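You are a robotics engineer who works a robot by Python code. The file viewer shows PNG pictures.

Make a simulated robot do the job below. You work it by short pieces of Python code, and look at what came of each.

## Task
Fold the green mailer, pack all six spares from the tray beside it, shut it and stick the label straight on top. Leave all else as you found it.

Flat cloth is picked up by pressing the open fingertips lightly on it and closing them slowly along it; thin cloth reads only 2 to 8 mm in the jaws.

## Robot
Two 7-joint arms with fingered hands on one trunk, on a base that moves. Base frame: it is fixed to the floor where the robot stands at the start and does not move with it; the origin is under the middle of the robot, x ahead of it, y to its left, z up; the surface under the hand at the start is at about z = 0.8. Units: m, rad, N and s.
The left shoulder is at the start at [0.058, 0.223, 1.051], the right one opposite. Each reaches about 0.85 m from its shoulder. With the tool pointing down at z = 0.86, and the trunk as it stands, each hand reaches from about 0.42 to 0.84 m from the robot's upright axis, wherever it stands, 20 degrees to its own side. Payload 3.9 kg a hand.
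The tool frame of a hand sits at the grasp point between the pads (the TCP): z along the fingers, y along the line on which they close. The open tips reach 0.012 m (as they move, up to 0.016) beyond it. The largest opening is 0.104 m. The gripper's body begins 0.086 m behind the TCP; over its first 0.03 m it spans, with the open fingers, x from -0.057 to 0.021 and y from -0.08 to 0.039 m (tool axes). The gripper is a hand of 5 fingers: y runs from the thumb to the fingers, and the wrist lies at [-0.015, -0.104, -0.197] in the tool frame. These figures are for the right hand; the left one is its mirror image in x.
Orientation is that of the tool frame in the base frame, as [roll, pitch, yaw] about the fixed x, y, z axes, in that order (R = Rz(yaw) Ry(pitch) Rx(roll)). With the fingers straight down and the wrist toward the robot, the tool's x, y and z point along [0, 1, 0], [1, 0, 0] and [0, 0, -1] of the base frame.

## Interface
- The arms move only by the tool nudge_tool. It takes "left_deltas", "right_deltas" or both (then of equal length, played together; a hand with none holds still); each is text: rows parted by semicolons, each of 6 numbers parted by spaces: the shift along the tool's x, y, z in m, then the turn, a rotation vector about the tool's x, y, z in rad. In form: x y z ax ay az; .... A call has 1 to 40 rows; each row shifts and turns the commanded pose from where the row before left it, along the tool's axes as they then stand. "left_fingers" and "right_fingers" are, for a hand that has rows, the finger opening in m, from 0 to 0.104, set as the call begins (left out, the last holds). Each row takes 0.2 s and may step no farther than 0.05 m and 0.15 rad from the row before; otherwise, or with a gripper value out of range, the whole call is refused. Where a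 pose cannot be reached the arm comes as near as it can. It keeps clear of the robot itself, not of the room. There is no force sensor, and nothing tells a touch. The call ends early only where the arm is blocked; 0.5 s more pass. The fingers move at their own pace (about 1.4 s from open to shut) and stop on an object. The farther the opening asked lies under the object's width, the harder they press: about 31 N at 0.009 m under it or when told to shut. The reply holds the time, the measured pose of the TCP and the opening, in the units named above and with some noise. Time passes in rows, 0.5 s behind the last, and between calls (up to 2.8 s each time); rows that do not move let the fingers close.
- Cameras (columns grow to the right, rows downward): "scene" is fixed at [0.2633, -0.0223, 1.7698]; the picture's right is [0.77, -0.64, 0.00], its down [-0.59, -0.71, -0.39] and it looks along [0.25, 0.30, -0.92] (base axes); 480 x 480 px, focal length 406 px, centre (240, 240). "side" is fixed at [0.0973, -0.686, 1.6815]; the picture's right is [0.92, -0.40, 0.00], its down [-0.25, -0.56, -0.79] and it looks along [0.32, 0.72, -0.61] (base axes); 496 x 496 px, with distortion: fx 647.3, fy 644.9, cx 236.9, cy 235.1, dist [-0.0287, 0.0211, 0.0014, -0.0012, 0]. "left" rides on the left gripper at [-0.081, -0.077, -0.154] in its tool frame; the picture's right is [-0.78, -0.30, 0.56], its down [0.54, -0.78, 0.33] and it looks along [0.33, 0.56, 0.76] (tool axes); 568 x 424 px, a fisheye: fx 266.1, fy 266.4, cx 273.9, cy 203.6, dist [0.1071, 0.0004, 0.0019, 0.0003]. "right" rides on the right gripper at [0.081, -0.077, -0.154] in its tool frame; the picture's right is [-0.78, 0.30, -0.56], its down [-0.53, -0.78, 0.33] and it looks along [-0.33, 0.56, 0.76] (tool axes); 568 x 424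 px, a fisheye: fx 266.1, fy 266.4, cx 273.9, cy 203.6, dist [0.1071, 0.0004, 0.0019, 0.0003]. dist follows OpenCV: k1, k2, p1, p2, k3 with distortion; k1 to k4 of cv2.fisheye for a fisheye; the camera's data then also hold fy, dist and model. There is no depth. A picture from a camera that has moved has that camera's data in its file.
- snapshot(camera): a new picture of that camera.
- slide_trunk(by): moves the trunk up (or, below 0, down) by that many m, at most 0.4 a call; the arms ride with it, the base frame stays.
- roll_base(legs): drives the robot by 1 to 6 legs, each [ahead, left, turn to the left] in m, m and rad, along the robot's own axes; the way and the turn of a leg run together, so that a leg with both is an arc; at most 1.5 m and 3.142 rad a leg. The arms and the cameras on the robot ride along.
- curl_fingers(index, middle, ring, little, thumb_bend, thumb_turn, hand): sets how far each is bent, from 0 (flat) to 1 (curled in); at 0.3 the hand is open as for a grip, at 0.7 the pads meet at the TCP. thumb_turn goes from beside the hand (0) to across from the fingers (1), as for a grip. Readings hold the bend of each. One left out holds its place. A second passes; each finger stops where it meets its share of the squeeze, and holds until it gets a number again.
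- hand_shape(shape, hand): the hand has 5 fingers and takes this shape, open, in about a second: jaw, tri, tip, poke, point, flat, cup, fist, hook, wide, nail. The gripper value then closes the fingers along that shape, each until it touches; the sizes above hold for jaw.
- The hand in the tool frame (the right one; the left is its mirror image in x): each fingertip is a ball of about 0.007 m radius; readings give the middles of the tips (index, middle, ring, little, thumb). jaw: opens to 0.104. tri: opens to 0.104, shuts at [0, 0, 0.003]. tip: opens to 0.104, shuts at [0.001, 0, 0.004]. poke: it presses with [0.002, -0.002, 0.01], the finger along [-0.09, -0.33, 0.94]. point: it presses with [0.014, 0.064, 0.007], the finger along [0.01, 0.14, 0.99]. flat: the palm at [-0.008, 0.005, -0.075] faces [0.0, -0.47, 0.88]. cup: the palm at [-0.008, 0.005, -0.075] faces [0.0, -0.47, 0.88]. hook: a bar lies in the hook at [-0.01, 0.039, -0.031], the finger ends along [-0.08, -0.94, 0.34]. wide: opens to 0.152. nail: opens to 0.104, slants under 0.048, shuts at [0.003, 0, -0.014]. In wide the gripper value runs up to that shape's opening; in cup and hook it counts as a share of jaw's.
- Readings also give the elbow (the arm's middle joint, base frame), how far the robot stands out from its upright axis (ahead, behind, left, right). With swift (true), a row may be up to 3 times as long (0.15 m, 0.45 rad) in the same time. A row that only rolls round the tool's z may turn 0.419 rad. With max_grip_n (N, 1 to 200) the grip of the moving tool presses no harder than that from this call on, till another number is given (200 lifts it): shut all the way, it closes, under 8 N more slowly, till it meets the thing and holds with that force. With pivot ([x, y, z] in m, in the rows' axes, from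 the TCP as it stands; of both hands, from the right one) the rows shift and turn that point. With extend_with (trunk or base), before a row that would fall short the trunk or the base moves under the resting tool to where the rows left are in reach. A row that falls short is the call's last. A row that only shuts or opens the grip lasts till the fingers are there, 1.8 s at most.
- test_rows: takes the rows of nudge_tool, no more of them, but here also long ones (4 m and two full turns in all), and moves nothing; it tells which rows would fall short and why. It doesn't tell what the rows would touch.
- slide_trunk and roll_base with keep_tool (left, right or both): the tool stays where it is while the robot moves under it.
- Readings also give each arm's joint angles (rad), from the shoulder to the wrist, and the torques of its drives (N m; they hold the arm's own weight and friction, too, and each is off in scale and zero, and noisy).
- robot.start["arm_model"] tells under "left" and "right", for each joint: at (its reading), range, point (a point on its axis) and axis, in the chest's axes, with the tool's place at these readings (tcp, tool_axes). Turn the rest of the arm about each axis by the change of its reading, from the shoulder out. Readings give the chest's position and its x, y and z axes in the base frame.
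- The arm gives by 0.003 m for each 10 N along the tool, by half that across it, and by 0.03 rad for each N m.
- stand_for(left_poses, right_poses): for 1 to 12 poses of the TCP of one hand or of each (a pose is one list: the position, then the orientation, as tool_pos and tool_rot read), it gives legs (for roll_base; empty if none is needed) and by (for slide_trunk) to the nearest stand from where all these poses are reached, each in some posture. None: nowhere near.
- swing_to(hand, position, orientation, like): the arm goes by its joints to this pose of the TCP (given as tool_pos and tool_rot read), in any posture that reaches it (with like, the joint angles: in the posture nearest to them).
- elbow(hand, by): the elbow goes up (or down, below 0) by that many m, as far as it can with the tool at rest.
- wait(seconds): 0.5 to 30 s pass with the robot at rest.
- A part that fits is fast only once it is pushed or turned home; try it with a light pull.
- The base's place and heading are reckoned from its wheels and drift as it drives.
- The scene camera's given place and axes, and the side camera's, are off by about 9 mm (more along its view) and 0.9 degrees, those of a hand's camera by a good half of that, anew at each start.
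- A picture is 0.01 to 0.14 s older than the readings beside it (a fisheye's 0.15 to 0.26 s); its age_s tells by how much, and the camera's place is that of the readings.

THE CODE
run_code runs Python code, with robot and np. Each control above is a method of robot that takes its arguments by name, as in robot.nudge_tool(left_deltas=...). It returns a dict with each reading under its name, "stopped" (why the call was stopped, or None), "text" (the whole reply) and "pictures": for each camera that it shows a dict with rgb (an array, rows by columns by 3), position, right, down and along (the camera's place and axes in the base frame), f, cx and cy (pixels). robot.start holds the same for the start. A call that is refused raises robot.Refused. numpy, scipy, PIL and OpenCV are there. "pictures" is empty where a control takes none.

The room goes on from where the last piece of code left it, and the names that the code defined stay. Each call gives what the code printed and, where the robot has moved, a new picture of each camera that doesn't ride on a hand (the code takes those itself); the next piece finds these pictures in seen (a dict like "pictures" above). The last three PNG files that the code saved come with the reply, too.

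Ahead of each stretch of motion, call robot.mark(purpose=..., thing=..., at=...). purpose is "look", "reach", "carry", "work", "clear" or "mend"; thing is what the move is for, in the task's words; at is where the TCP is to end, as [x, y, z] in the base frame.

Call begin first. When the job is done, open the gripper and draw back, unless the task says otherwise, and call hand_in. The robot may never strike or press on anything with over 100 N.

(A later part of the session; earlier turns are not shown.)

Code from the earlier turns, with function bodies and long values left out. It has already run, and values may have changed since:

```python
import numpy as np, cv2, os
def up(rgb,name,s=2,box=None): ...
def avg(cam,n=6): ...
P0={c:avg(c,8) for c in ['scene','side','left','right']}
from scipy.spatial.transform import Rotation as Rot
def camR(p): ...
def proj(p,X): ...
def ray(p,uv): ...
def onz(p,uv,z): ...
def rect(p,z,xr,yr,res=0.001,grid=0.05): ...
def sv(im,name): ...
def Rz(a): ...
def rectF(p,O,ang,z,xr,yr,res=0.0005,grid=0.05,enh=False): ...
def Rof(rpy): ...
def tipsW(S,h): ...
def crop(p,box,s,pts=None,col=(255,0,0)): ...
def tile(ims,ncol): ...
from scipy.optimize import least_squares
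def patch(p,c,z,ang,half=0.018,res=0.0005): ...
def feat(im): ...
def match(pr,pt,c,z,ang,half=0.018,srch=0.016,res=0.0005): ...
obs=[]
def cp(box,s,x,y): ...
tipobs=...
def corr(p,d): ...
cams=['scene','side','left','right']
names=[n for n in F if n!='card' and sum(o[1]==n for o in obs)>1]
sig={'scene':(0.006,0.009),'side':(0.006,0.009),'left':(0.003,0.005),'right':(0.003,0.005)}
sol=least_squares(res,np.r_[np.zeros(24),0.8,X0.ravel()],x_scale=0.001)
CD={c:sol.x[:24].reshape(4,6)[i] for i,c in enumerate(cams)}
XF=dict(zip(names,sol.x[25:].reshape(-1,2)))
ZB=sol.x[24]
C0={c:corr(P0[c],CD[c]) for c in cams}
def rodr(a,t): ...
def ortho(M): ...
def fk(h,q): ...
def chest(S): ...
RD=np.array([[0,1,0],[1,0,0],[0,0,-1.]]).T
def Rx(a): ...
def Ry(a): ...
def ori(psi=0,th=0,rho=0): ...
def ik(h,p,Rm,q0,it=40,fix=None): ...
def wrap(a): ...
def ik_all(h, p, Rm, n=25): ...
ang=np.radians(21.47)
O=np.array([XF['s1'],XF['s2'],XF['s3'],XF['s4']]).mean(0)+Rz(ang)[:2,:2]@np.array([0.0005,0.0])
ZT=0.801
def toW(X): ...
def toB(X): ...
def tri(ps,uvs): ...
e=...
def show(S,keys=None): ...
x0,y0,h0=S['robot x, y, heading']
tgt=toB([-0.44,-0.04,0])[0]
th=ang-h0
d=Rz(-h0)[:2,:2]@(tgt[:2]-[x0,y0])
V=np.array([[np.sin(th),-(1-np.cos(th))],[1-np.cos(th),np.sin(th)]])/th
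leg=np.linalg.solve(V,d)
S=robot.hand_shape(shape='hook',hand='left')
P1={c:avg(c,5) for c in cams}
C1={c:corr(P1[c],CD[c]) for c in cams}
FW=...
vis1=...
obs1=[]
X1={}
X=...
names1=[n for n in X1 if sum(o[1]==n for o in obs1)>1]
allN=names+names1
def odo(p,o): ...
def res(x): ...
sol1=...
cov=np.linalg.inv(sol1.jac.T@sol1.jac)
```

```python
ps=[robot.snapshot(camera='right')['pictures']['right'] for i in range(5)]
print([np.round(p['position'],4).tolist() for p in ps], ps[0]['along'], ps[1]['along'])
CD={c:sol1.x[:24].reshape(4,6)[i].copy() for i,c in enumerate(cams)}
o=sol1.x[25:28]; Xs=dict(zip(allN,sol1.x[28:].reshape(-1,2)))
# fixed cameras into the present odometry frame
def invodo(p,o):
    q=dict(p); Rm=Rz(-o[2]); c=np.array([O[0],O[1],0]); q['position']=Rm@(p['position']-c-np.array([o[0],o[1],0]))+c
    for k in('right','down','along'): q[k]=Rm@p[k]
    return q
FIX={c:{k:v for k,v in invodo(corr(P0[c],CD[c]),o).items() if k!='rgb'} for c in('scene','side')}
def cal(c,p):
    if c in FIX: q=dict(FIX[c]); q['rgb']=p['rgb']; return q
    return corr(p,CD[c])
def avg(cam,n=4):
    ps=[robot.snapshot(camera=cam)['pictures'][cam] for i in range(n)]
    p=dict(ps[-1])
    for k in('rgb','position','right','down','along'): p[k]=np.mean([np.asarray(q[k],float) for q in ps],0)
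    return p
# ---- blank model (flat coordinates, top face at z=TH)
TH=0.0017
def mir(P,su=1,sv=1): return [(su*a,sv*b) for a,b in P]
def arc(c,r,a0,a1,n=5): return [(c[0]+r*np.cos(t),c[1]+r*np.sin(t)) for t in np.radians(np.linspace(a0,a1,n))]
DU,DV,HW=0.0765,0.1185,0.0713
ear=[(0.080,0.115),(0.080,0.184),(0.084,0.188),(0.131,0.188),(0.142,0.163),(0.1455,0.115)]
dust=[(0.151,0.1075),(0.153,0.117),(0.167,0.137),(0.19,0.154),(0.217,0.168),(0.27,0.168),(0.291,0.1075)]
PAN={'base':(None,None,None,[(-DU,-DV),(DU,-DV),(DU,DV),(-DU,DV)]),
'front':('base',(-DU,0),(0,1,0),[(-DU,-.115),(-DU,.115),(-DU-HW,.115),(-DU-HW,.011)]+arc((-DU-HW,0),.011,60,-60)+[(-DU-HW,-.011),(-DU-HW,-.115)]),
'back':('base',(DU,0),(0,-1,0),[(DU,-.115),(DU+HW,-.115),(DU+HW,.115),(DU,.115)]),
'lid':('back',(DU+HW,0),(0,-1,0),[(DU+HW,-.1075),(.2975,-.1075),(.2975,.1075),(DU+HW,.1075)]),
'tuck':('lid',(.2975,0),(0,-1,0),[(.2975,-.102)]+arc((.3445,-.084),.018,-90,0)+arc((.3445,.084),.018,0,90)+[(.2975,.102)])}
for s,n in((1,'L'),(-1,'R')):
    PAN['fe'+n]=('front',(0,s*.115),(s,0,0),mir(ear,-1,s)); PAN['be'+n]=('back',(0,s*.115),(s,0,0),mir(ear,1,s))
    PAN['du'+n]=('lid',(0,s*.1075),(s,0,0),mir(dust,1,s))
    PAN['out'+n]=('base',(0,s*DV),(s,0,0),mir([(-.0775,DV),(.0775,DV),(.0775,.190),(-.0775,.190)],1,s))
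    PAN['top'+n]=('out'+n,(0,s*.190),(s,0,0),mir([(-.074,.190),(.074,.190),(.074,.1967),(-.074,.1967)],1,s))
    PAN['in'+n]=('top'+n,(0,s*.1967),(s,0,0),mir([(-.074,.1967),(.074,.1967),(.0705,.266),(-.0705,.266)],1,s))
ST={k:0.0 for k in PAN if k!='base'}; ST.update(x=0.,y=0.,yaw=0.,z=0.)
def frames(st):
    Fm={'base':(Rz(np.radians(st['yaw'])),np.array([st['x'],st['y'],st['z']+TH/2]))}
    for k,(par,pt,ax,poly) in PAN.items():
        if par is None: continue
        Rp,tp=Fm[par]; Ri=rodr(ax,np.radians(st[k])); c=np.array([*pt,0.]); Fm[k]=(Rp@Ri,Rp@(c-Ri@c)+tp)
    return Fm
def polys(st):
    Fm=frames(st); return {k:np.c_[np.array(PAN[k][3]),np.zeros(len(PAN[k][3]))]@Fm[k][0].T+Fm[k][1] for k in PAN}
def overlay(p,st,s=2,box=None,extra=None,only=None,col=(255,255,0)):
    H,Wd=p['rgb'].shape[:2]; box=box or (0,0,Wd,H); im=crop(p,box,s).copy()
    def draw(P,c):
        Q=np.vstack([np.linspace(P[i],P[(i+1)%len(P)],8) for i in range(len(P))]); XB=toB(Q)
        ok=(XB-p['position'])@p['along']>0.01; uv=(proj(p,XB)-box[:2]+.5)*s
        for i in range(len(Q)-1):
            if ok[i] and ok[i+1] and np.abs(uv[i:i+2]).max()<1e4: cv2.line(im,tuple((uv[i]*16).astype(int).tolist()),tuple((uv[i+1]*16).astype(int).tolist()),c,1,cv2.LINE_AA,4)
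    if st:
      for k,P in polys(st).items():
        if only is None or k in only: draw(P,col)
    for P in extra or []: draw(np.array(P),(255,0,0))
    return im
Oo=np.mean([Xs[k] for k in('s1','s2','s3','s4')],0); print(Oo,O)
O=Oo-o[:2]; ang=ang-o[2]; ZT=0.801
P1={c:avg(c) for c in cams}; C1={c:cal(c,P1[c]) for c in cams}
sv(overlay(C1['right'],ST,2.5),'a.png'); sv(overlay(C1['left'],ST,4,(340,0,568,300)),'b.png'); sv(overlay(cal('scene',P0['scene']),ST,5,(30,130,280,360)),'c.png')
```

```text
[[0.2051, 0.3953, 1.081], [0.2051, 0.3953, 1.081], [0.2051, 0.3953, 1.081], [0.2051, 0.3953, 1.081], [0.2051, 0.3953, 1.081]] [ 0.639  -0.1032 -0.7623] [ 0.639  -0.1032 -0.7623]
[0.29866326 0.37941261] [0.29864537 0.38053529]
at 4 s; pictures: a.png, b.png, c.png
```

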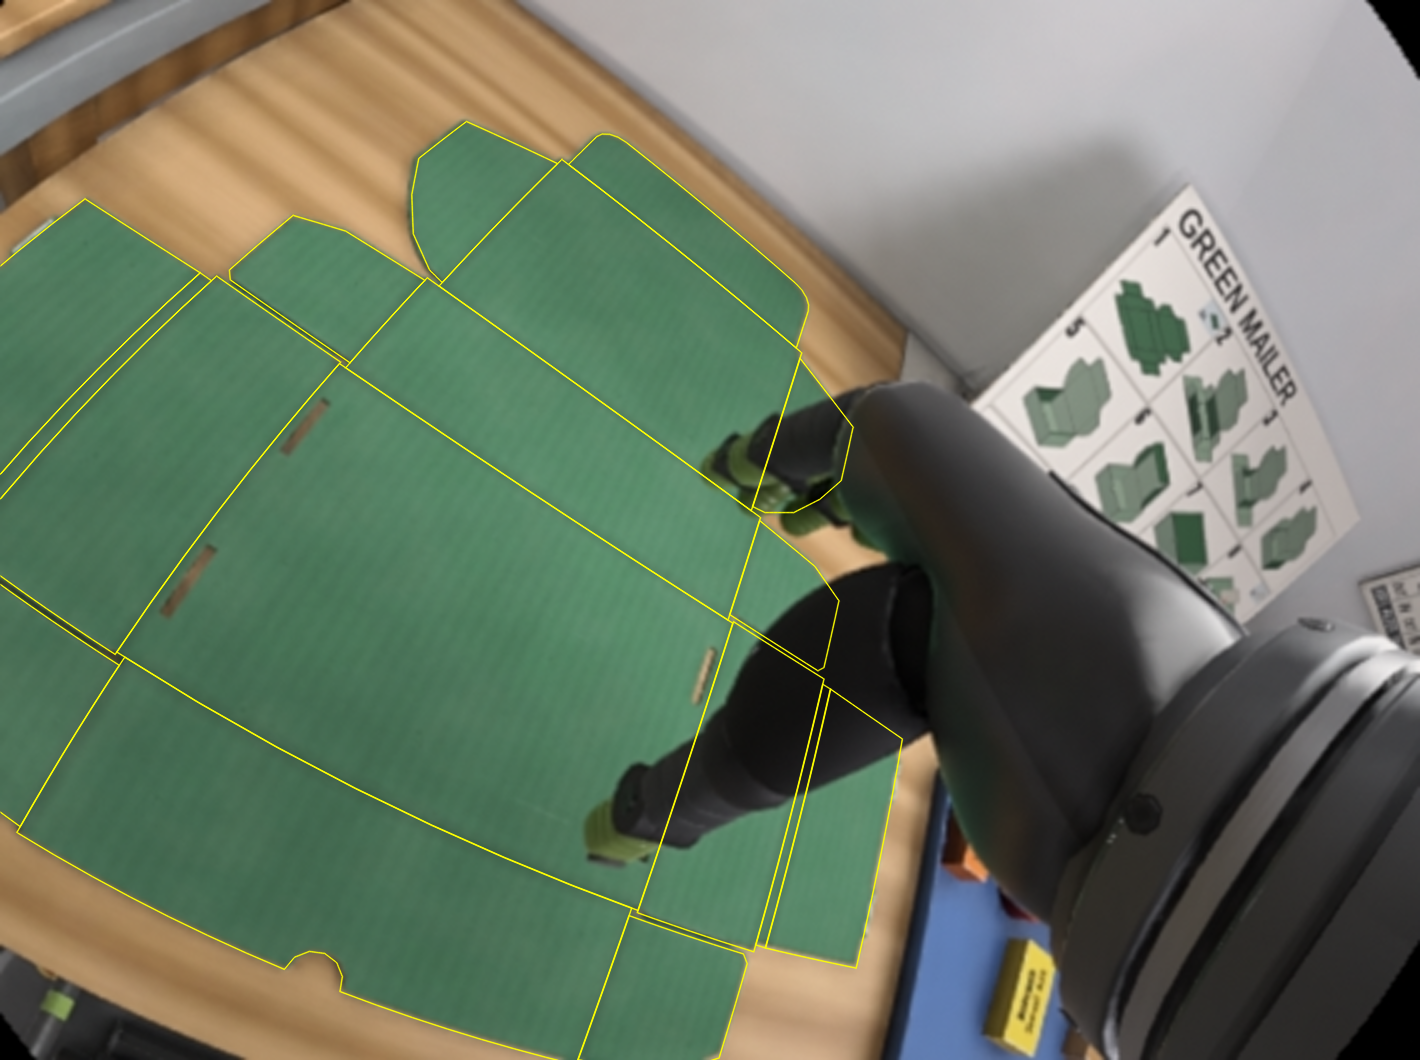

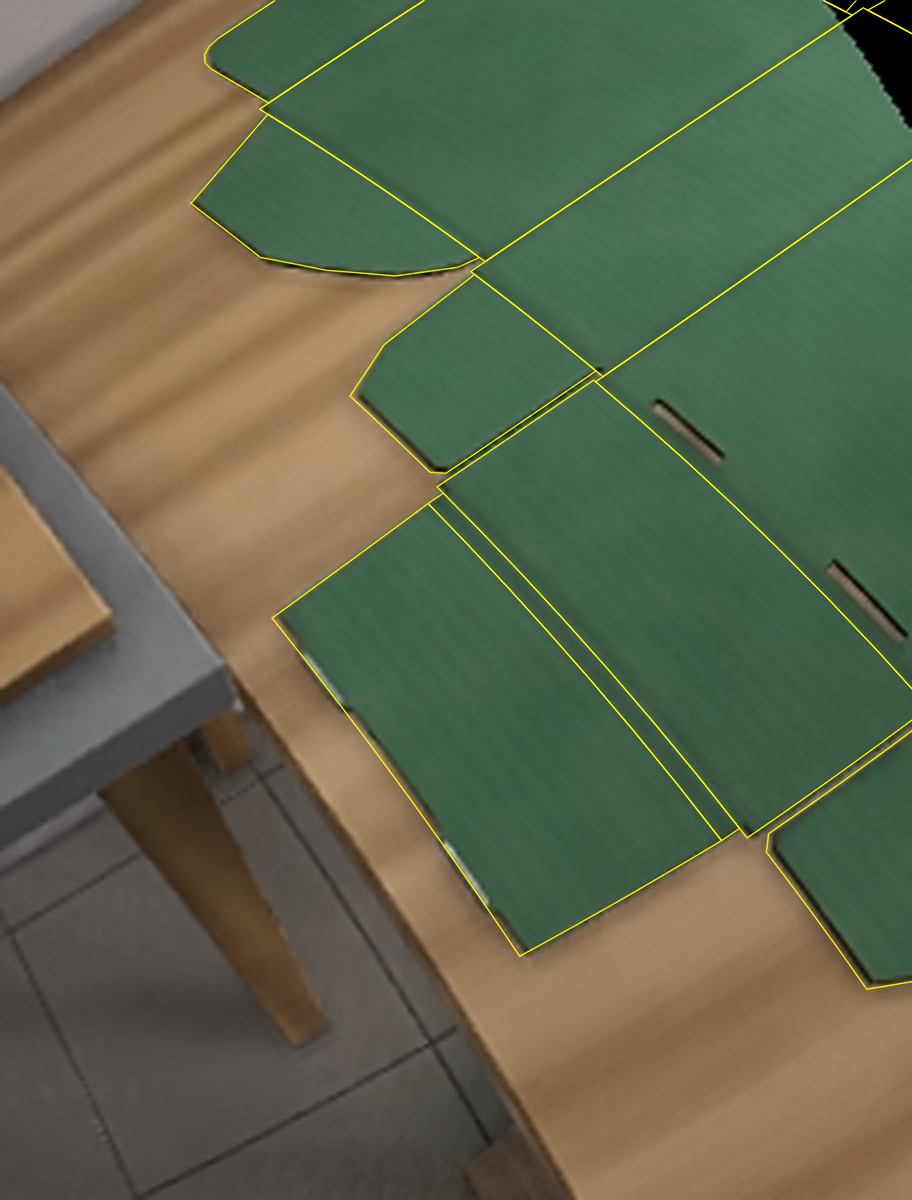

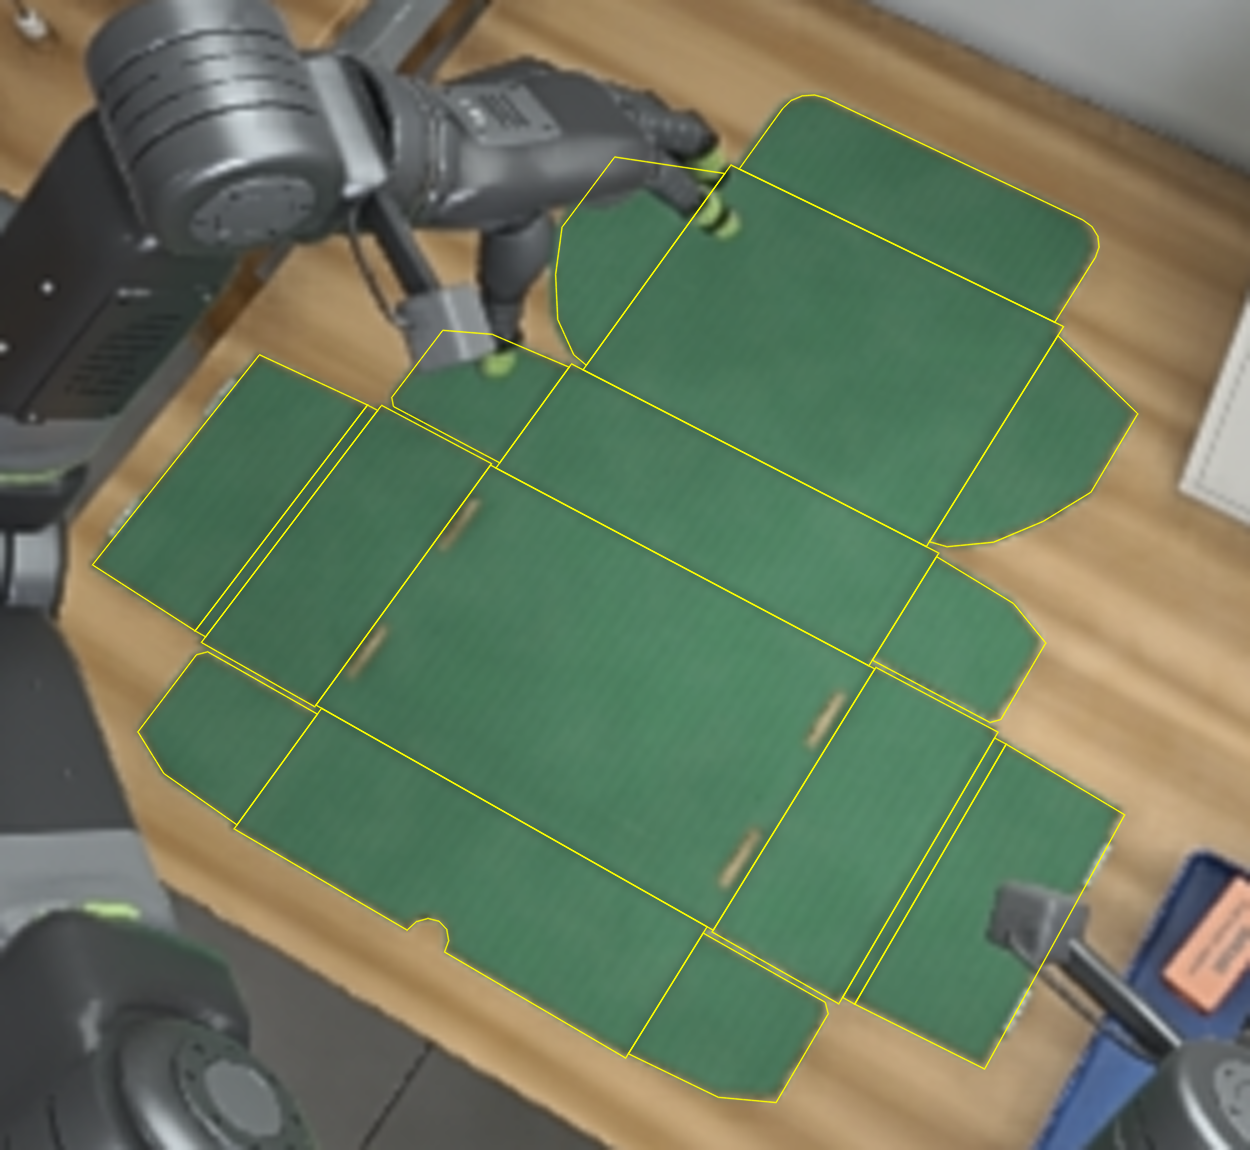

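```python
from scipy.interpolate import PchipInterpolator, CubicSpline
from scipy.spatial.transform import RotationSpline, Slerp
def meas(S,h): return toW(S[h+'_tool_pos'])[0], Rz(-ang)@Rof(S[h+'_tool_rot'])
CMD={h:meas(S,h) for h in('left','right')}
CMD['left']=(CMD['left'][0]+np.array([-0.0004,0.0005,-0.0001]),CMD['left'][1]); CMD['right']=(CMD['right'][0]+np.array([0,0.0006,0]),CMD['right'][1])
def angles(Rm):
    a,b,c=Rot.from_matrix(Rm@RD.T).as_euler('ZYX',degrees=True); return np.round([a,-b,c],1)
def at(pt,tip,Rm): return (np.array(pt,float)-Rm@np.array(tip),Rm)
def dense(wps,m=400):
    P=np.array([w[0] for w in wps],float); Rs=Rot.from_matrix([w[1] for w in wps])
    d=np.array([max(np.linalg.norm(P[i+1]-P[i]),(Rs[i].inv()*Rs[i+1]).magnitude()/3,1e-4) for i in range(len(P)-1)]); s=np.r_[0,np.cumsum(d)]
    t=np.linspace(0,s[-1],m); PP=PchipInterpolator(s,P)(t); RR=Slerp(s,Rs)(t); return PP,RR
def path(h,wps,v=0.03,n=None,start=None,ease=True,w=0.125):
    PP,RR=dense([start or CMD[h]]+list(wps))
    c=np.r_[0,np.cumsum(np.maximum(np.linalg.norm(np.diff(PP,axis=0),axis=1)/v,(RR[:-1].inv()*RR[1:]).magnitude()/w)+1e-9)]
    if n is None: n=int(np.ceil(c[-1]-1e-6))+(2 if ease and c[-1]>2 else 0)
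    n=max(n,1); wt=np.ones(n)
    if ease and n>=5: wt[0]=wt[-1]=0.35; wt[1]=wt[-2]=0.75
    k=np.interp(np.cumsum(wt)/wt.sum()*c[-1],c,np.arange(len(c))); i=np.arange(len(c))
    return [(np.array([np.interp(x,i,PP[:,j]) for j in range(3)]),Slerp(i,RR)(min(x,i[-1])).as_matrix()) for x in k]
def rows(start,poses):
    p,Rm=start; out=[]
    for q,Rq in poses:
        out.append(' '.join('%.5f'%x for x in np.r_[Rm.T@(q-p),Rot.from_matrix(Rm.T@Rq).as_rotvec()])); p,Rm=q,Rq
    return '; '.join(out)
def pad(L,R_):
    n=max(len(L or []),len(R_ or []))
    return [None if not x else list(x)+[x[-1]]*(n-len(x)) for x in (L,R_)]
def test(L=None,R=None):
    L,R=pad(L,R); kw={}
    if L: kw['left_deltas']=rows(CMD['left'],L)
    if R: kw['right_deltas']=rows(CMD['right'],R)
    r=robot.test_rows(**kw); print(r['text']); return r
LOG=[]
def show(S):
    print('t',S['time'],'stopped',S['stopped'],'chest',np.round(toW(S['chest position'])[0],3),S['trunk travel left (down, up)'])
    for h in('left','right'):
        p,Rm=meas(S,h); e=Rot.from_matrix(Rm@CMD[h][1].T).as_rotvec()
        print(h,np.round(p,4),angles(Rm),'err mm',np.round((p-CMD[h][0])*1000,1),'mrad',np.round(e*1000),'w',S[h+'_gripper_width'],S[h+'_shape'],S[h+'_bend'],'\n   q',S[h+'_joint angles'],'tau',S[h+'_joint torques'],'elb',np.round(toW(S[h+'_elbow'])[0],2))
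def tips(h,S_=None):
    S_=S_ or S; p,Rm=meas(S_,h); return np.array(S_[h+'_fingertips'])@Rm.T+p
def go(L=None,R=None,lf=None,rf=None,quiet=False,**kw):
    global S
    L,R=pad(L,R)
    if L: kw['left_deltas']=rows(CMD['left'],L)
    if R: kw['right_deltas']=rows(CMD['right'],R)
    if lf is not None: kw['left_fingers']=lf
    if rf is not None: kw['right_fingers']=rf
    S=robot.nudge_tool(**kw); LOG.append({k:v for k,v in S.items() if k!='pictures'})
    if L: CMD['left']=L[-1]
    if R: CMD['right']=R[-1]
    if not quiet or S['stopped']: show(S)
    if S['stopped']: print(S['text'][:600]); raise RuntimeError('stopped')
    return S
def mark(purpose,thing,pose): robot.mark(purpose=purpose,thing=thing,at=toB(pose[0] if isinstance(pose,tuple) else pose)[0].round(3).tolist())
IH=np.array([-0.0082,0.0342,-0.0149])
def lidpt(a,r,off,v): a=np.radians(a); return np.array([DU+r*np.cos(a)+off*np.sin(a),v,TH/2+r*np.sin(a)-off*np.cos(a)])
pre=at((0.376,0.07,0.04),IH,ori(0,20))
Lp=path('left',[at((0.2,0.2,0.16),IH,ori(0,12)),pre],v=0.04)
for psi,th in((0,20),(-30,10),(-40,20)):
    arcp=[at((0.376,0.07,0.01),IH,ori(0,20))]+[at(lidpt(a,0.273,0.009,0.07),IH,ori(psi*max(0,a-30)/85,20+(th-20)*max(0,a-30)/85)) for a in range(5,116,10)]
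    print(psi,th,len(Lp)+len(arcp)); test(L=Lp+arcp)
```

```text
0 20 29
left hand would fall short: row 29 (row 29: joint 4, 6 at its end (1 is at the shoulder); short by 0.011 m and 0.0 rad; the last pose is in reach with the trunk moved by -0.05 m; with extend_with the robot looks for a place from which the rows are in reach)
left fingertips at the last pose, as now bent (base frame): [[0.246, 0.43, 1.055], [0.246, 0.45, 1.05], [0.23, 0.463, 1.054], [0.212, 0.476, 1.064], [0.264, 0.395, 1.085]]
-30 10 29
every row is in reach
left fingertips at the last pose, as now bent (base frame): [[0.246, 0.43, 1.055], [0.255, 0.447, 1.049], [0.249, 0.466, 1.055], [0.241, 0.486, 1.066], [0.249, 0.389, 1.084]]
-40 20 29
every row is in reach
left fingertips at the last pose, as now bent (base frame): [[0.246, 0.43, 1.055], [0.258, 0.445, 1.05], [0.255, 0.465, 1.054], [0.249, 0.487, 1.064], [0.237, 0.391, 1.085]]
at 4 s; pictures: scene, side
```

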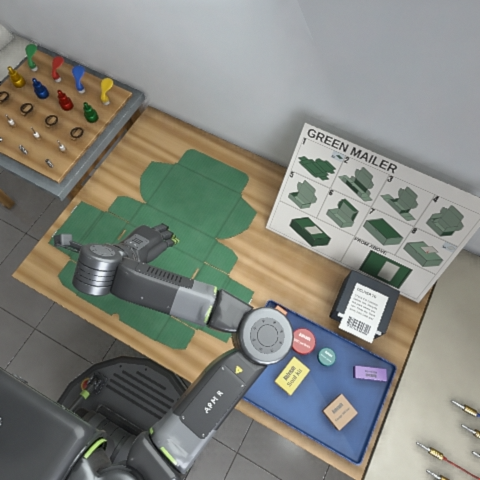

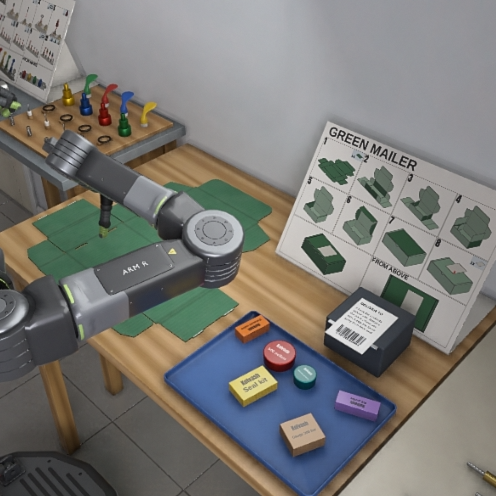

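```python
pre=at((0.373,0.07,0.035),IH,ori(0,20))
mark('reach','green mailer',pre)
S=robot.curl_fingers(middle=0.2,ring=0.2,little=0.2,hand='left'); print(S['left_fingertips'],S['left_bend'])
ft=np.array(S['left_fingertips']); tp=ft@pre[1].T+pre[0]; print(np.round(tp,4))
print('wall',toW(onz(C1['scene'],[[160,112],[220,140],[270,168]],0.8)))
if tp[:,0].max()<0.421:
    Lp=path('left',[at((0.17,0.21,0.16),IH,ori(0,12)),at((0.345,0.08,0.075),IH,ori(0,20)),pre],v=0.04)
    Rp=path('right',[(np.array([-0.027,-0.005,0.06]),ori(38)),(np.array([-0.03,0.0,0.024]),ori(45))],n=len(Lp))
    go(L=Lp,R=Rp,rf=0.08)
    print(np.round(tips('left'),4),np.round(tips('right'),4))
    def look(cs=('left','right','scene','side'),n=3):
        global C
        C={c:cal(c,avg(c,n)) for c in cs}; return C
    look(); sv(overlay(C['left'],ST,2.2),'a.png'); sv(overlay(C['right'],ST,2.2),'b.png')
```

```text
[[-0.0076, 0.0333, -0.0166], [0.0115, 0.0757, 0.0011], [0.0287, 0.0657, -0.0035], [0.0478, 0.0456, -0.0175], [-0.0499, 0.0484, -0.0417]] [0.59, 0.2, 0.26, 0.43, 0.76, 0.21]
[[0.3716 0.0706 0.0363]
 [0.4175 0.0897 0.0342]
 [0.4065 0.1069 0.0351]
 [0.3828 0.126  0.0413]
 [0.3772 0.0283 0.065 ]]
wall [[ 0.42715313  0.24501229 -0.001     ]
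 [ 0.42650537  0.03647936 -0.001     ]
 [ 0.41214611 -0.13480406 -0.001     ]]
t 10.7 stopped None chest [-0.42  -0.042  0.256] [-0.175, 0.216]
left [0.3441 0.0759 0.0116] [ 0.1 19.7 -0.1] err mm [-1.9 -2.3  2.3] mrad [-2.  4.  0.] w 0.0363 fingers [0.59, 0.2, 0.2, 0.21, 0.76, 0.21] 
   q [1.279, 0.187, -0.845, 0.972, 0.272, -0.925, 0.672] tau [18.09, 0.57, 4.66, 5.01, -0.58, 0.75, 0.05] elb [-0.09  0.23  0.12]
right [-0.0307 -0.0015  0.0252] [44.9 -0.1  0. ] err mm [-0.7 -1.5  1.2] mrad [-1.  1. -2.] w 0.0804 jaw [0.39, 0.39, 0.39, 0.39, 0.39, 0.99] 
   q [1.604, 0.454, -1.525, 2.145, -2.208, 1.241, -2.154] tau [16.59, -0.86, 6.01, 1.21, -0.65, -0.25, 0.07] elb [-0.08 -0.39  0.21]
[[0.3698 0.0683 0.0385]
 [0.4157 0.0875 0.0361]
 [0.4121 0.1049 0.0416]
 [0.3946 0.1268 0.0542]
 [0.3756 0.0261 0.0673]] [[-0.0018  0.0362  0.0216]
 [ 0.0105  0.023   0.0213]
 [ 0.023   0.0136  0.0247]
 [ 0.0344  0.0028  0.0401]
 [-0.0641 -0.0354  0.0222]]
at 11 s; pictures: scene, side, a.png, b.png
```

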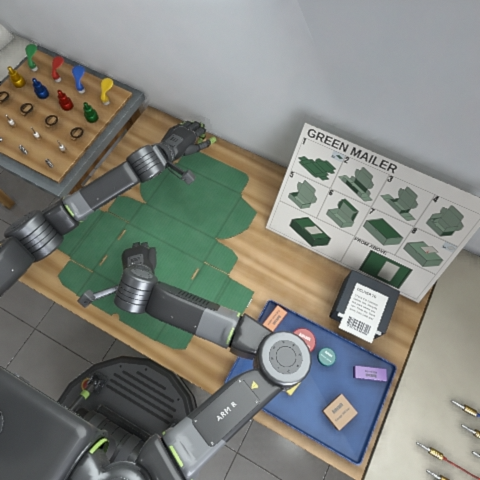

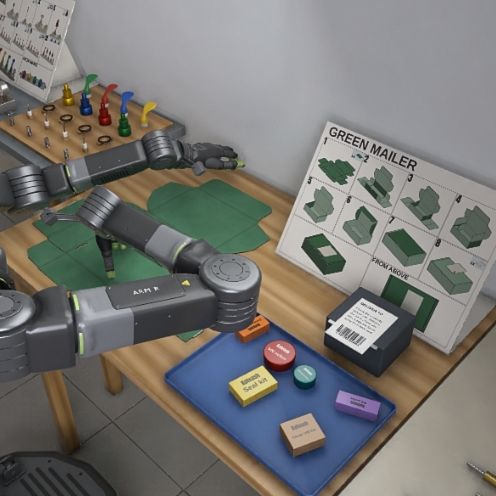

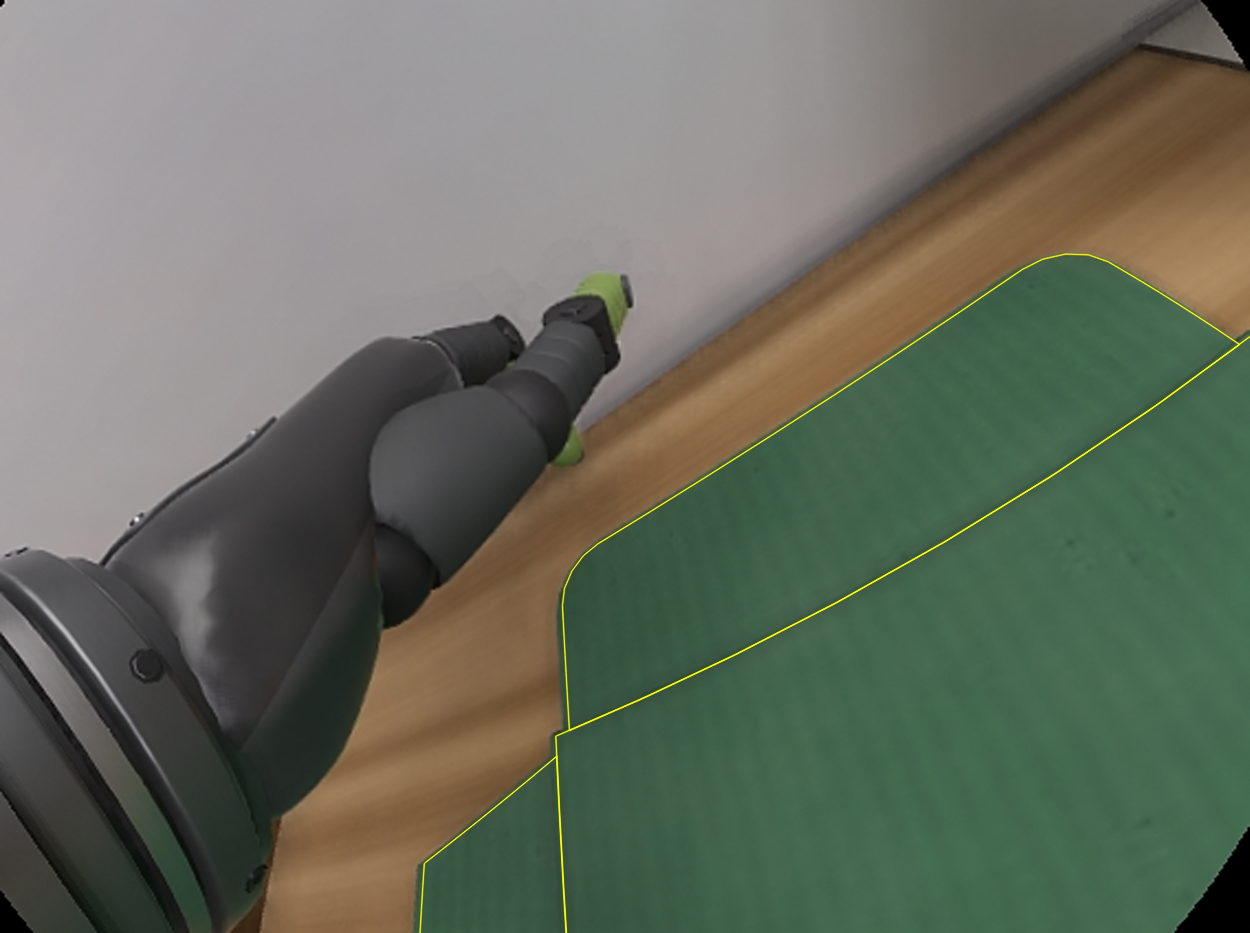

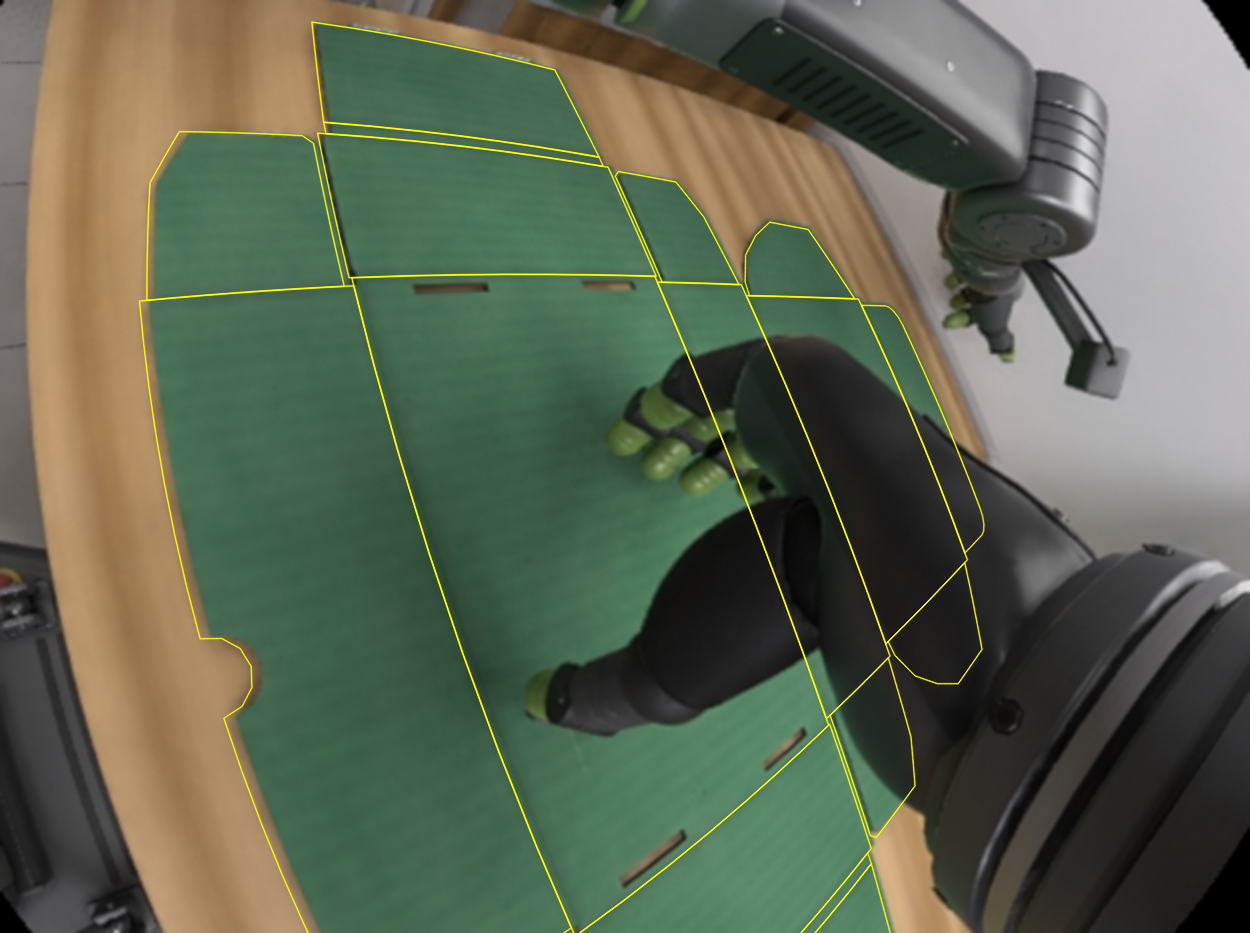

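```python
look(n=8)
TT=toB(tips('left'))
sv(tile([crop(C['left'],(235,115,305,225),8,TT),crop(C['right'],(415,105,475,180),10,TT),crop(C['side'],(180,130,260,185),10,TT),crop(C['scene'],(160,110,230,165),10,TT)],2),'a.png')
```

```text
at 11 s; pictures: a.png
```

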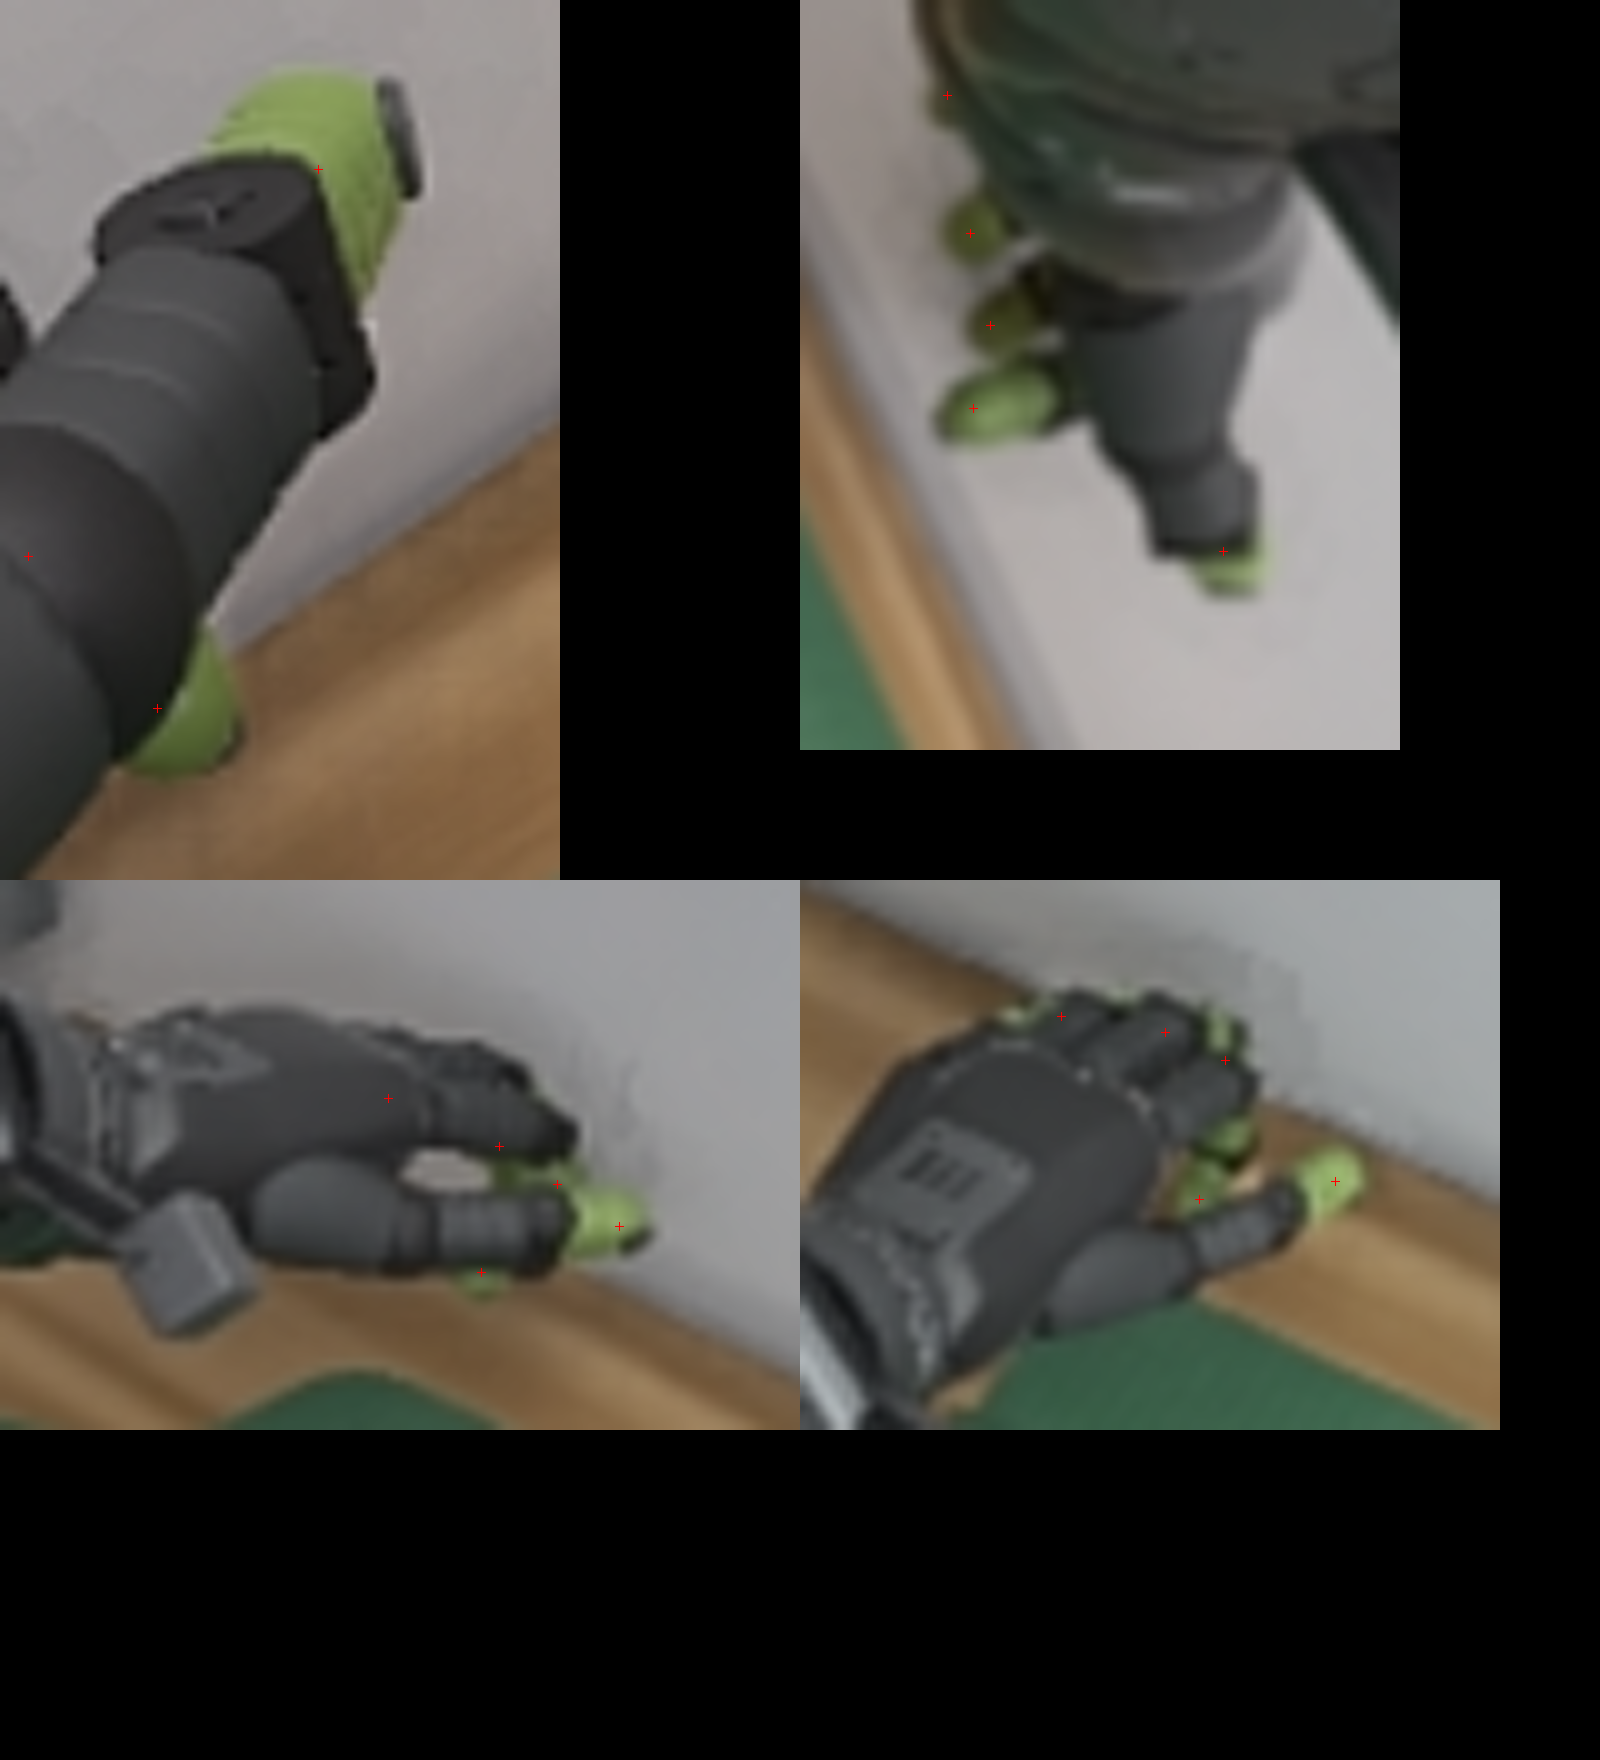

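```python
def force(h,S1,S0):
    cP,cR_=chest(S1); pp,RR,P,A=fk(h,S1[h+'_joint angles']); J=np.cross(A,pp-P)
    dt=np.array(S1[h+'_joint torques'])-np.array(S0[h+'_joint torques']); w=np.array([1,1,1.5,2,5,5,5])
    f=np.linalg.lstsq(J*w[:,None],dt*w,rcond=None)[0]; return np.round(Rz(-ang)@cR_@f,1)
IH=np.array(S['left_fingertips'][0]); S0=S
land=at((0.3745,0.07,0.009),IH,ori(0,26))
mark('reach','green mailer',land)
Lp=path('left',[at((0.3745,0.07,0.02),IH,ori(0,26)),land],n=6)
Rp=path('right',[(np.array([-0.03,0.0,0.010]),ori(45))],n=6)
go(L=Lp,R=Rp)
print(np.round(tips('left'),4),np.round(tips('right'),4)); print(S['left_fingertips'],S['right_fingertips'])
print(force('left',S,S0),force('right',S,S0))
look(n=5); TT=toB(tips('left'))
sv(tile([overlay(C['left'],ST,6,(215,150,335,270)),crop(C['right'],(400,105,470,180),10,TT)],2),'a.png')
```

```text
t 12.3 stopped None chest [-0.421 -0.042  0.256] [-0.175, 0.216]
left [ 0.3499  0.0762 -0.0195] [ 0.1 25.9 -0. ] err mm [-2.  -1.4  1. ] mrad [-0.  2.  1.] w 0.0363 fingers [0.59, 0.2, 0.2, 0.21, 0.76, 0.21] 
   q [1.197, 0.185, -0.85, 0.962, 0.105, -0.777, 0.785] tau [18.49, -0.33, 4.52, 4.83, -0.54, 0.81, 0.04] elb [-0.1   0.23  0.09]
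right [-0.031  -0.0013  0.0134] [44.8  0.4 -0.1] err mm [-1.  -1.3  3.4] mrad [ 4. -5. -3.] w 0.0802 jaw [0.39, 0.39, 0.39, 0.39, 0.39, 0.99] 
   q [1.58, 0.457, -1.545, 2.143, -2.251, 1.222, -2.15] tau [13.54, 0.4, 4.41, 1.0, -0.3, -0.07, 0.04] elb [-0.08 -0.39  0.2 ]
[[0.3726 0.0686 0.01  ]
 [0.4185 0.0878 0.0125]
 [0.4143 0.1052 0.0176]
 [0.3955 0.127  0.0283]
 [0.3753 0.0263 0.0391]] [[-0.0021  0.0363  0.0102]
 [ 0.0102  0.0231  0.0099]
 [ 0.0227  0.0137  0.0133]
 [ 0.0339  0.0028  0.0288]
 [-0.0644 -0.0352  0.01  ]]
[[-0.0076, 0.0333, -0.0166], [0.0115, 0.0757, 0.0011], [0.0289, 0.0742, -0.0053], [0.0508, 0.062, -0.0231], [-0.0499, 0.0484, -0.0417]] [[0.0063, 0.0471, 0.0035], [-0.0117, 0.0465, 0.0038], [-0.0272, 0.0487, 0.0004], [-0.0429, 0.0491, -0.015], [-0.0005, -0.0476, 0.0031]]
[ 1.  -0.6 -0.5] [ 0.1  0.6 -5.4]
at 12 s; pictures: scene, side, a.png
```

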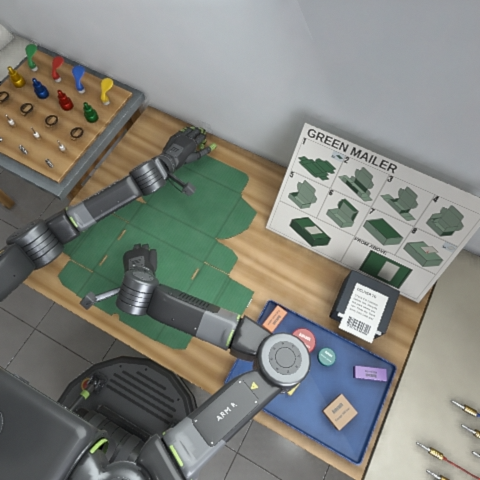

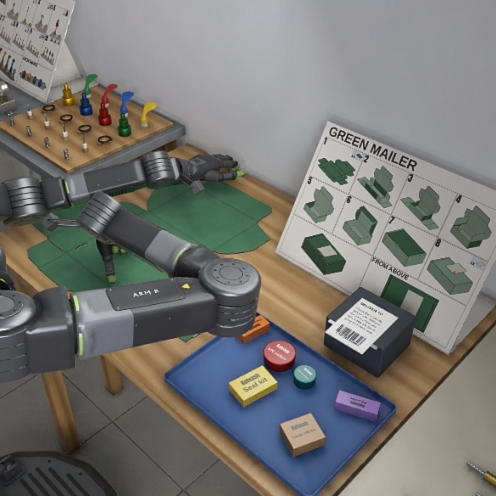

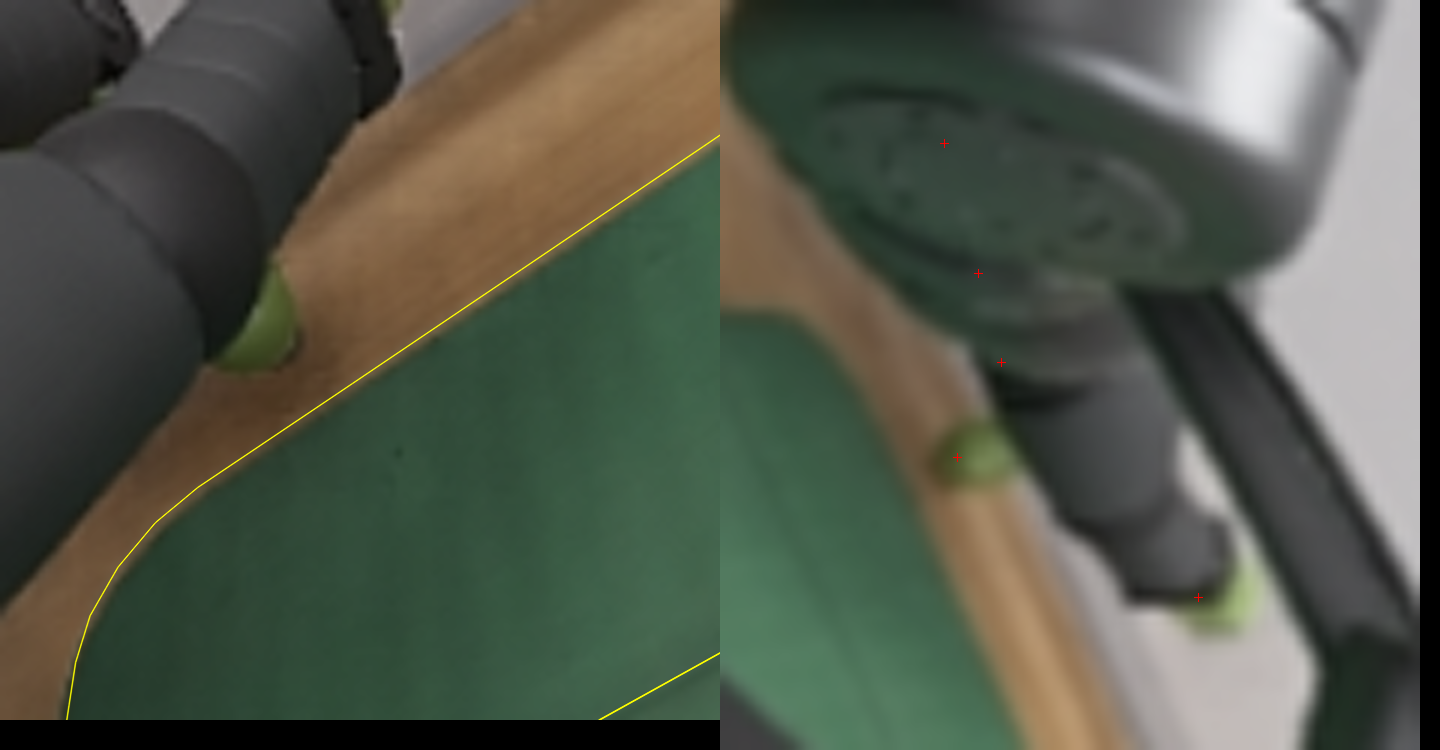

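```python
CMD['left']=(CMD['left'][0]+np.array([-0.0019,-0.0017,0.0012]),CMD['left'][1]); CMD['right']=(CMD['right'][0]+np.array([-0.0008,-0.0014,0.0012]),CMD['right'][1])
S1=S; Rl=ori(0,26)
Lp=[at(p,IH,Rl) for p in[(0.3725,0.0685,0.0085),(0.372,0.0685,0.007),(0.370,0.0685,0.007),(0.367,0.0685,0.007),(0.364,0.0685,0.007),(0.361,0.0685,0.007)]]
Rp=[(CMD['right'][0]+np.array([0,0,-0.0015]),CMD['right'][1])]
mark('work','green mailer',Lp[-1])
go(L=Lp,R=Rp)
print(np.round(tips('left'),4)[:2]); print(S['left_fingertips'][0])
print(force('left',S,S1),force('right',S,S0))
look(n=5); TT=toB(tips('left'))
sv(tile([overlay(C['left'],ST,6,(215,150,335,270)),overlay(C['right'],ST,10,(400,105,470,180))],2),'a.png')
```

```text
t 13.9 stopped None chest [-0.421 -0.042  0.256] [-0.175, 0.216]
left [ 0.3399  0.0769 -0.0202] [ 0.1 25.9 -0. ] err mm [1.6 0.8 2.3] mrad [-0.  2.  1.] w 0.036 fingers [0.59, 0.2, 0.2, 0.21, 0.76, 0.21] 
   q [1.166, 0.209, -0.846, 1.035, 0.091, -0.81, 0.798] tau [17.24, 0.13, 4.27, 4.44, -0.34, 0.54, -0.04] elb [-0.1   0.24  0.09]
right [-0.0311 -0.0014  0.0129] [45.   0.6 -0.2] err mm [-0.3 -0.   3.2] mrad [  5. -10.  -0.] w 0.077 jaw [0.39, 0.39, 0.39, 0.39, 0.4, 0.98] 
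   q [1.576, 0.459, -1.545, 2.145, -2.258, 1.22, -2.149] tau [13.59, 0.72, 3.23, 0.95, -0.01, 0.14, 0.06] elb [-0.08 -0.39  0.2 ]
[[0.3633 0.069  0.0092]
 [0.4085 0.0884 0.0118]]
[-0.0079, 0.0338, -0.0163]
[-1.3  0.3 -1.1] [-0.4 -0.1 -7.2]
at 14 s; pictures: scene, side, a.png
```

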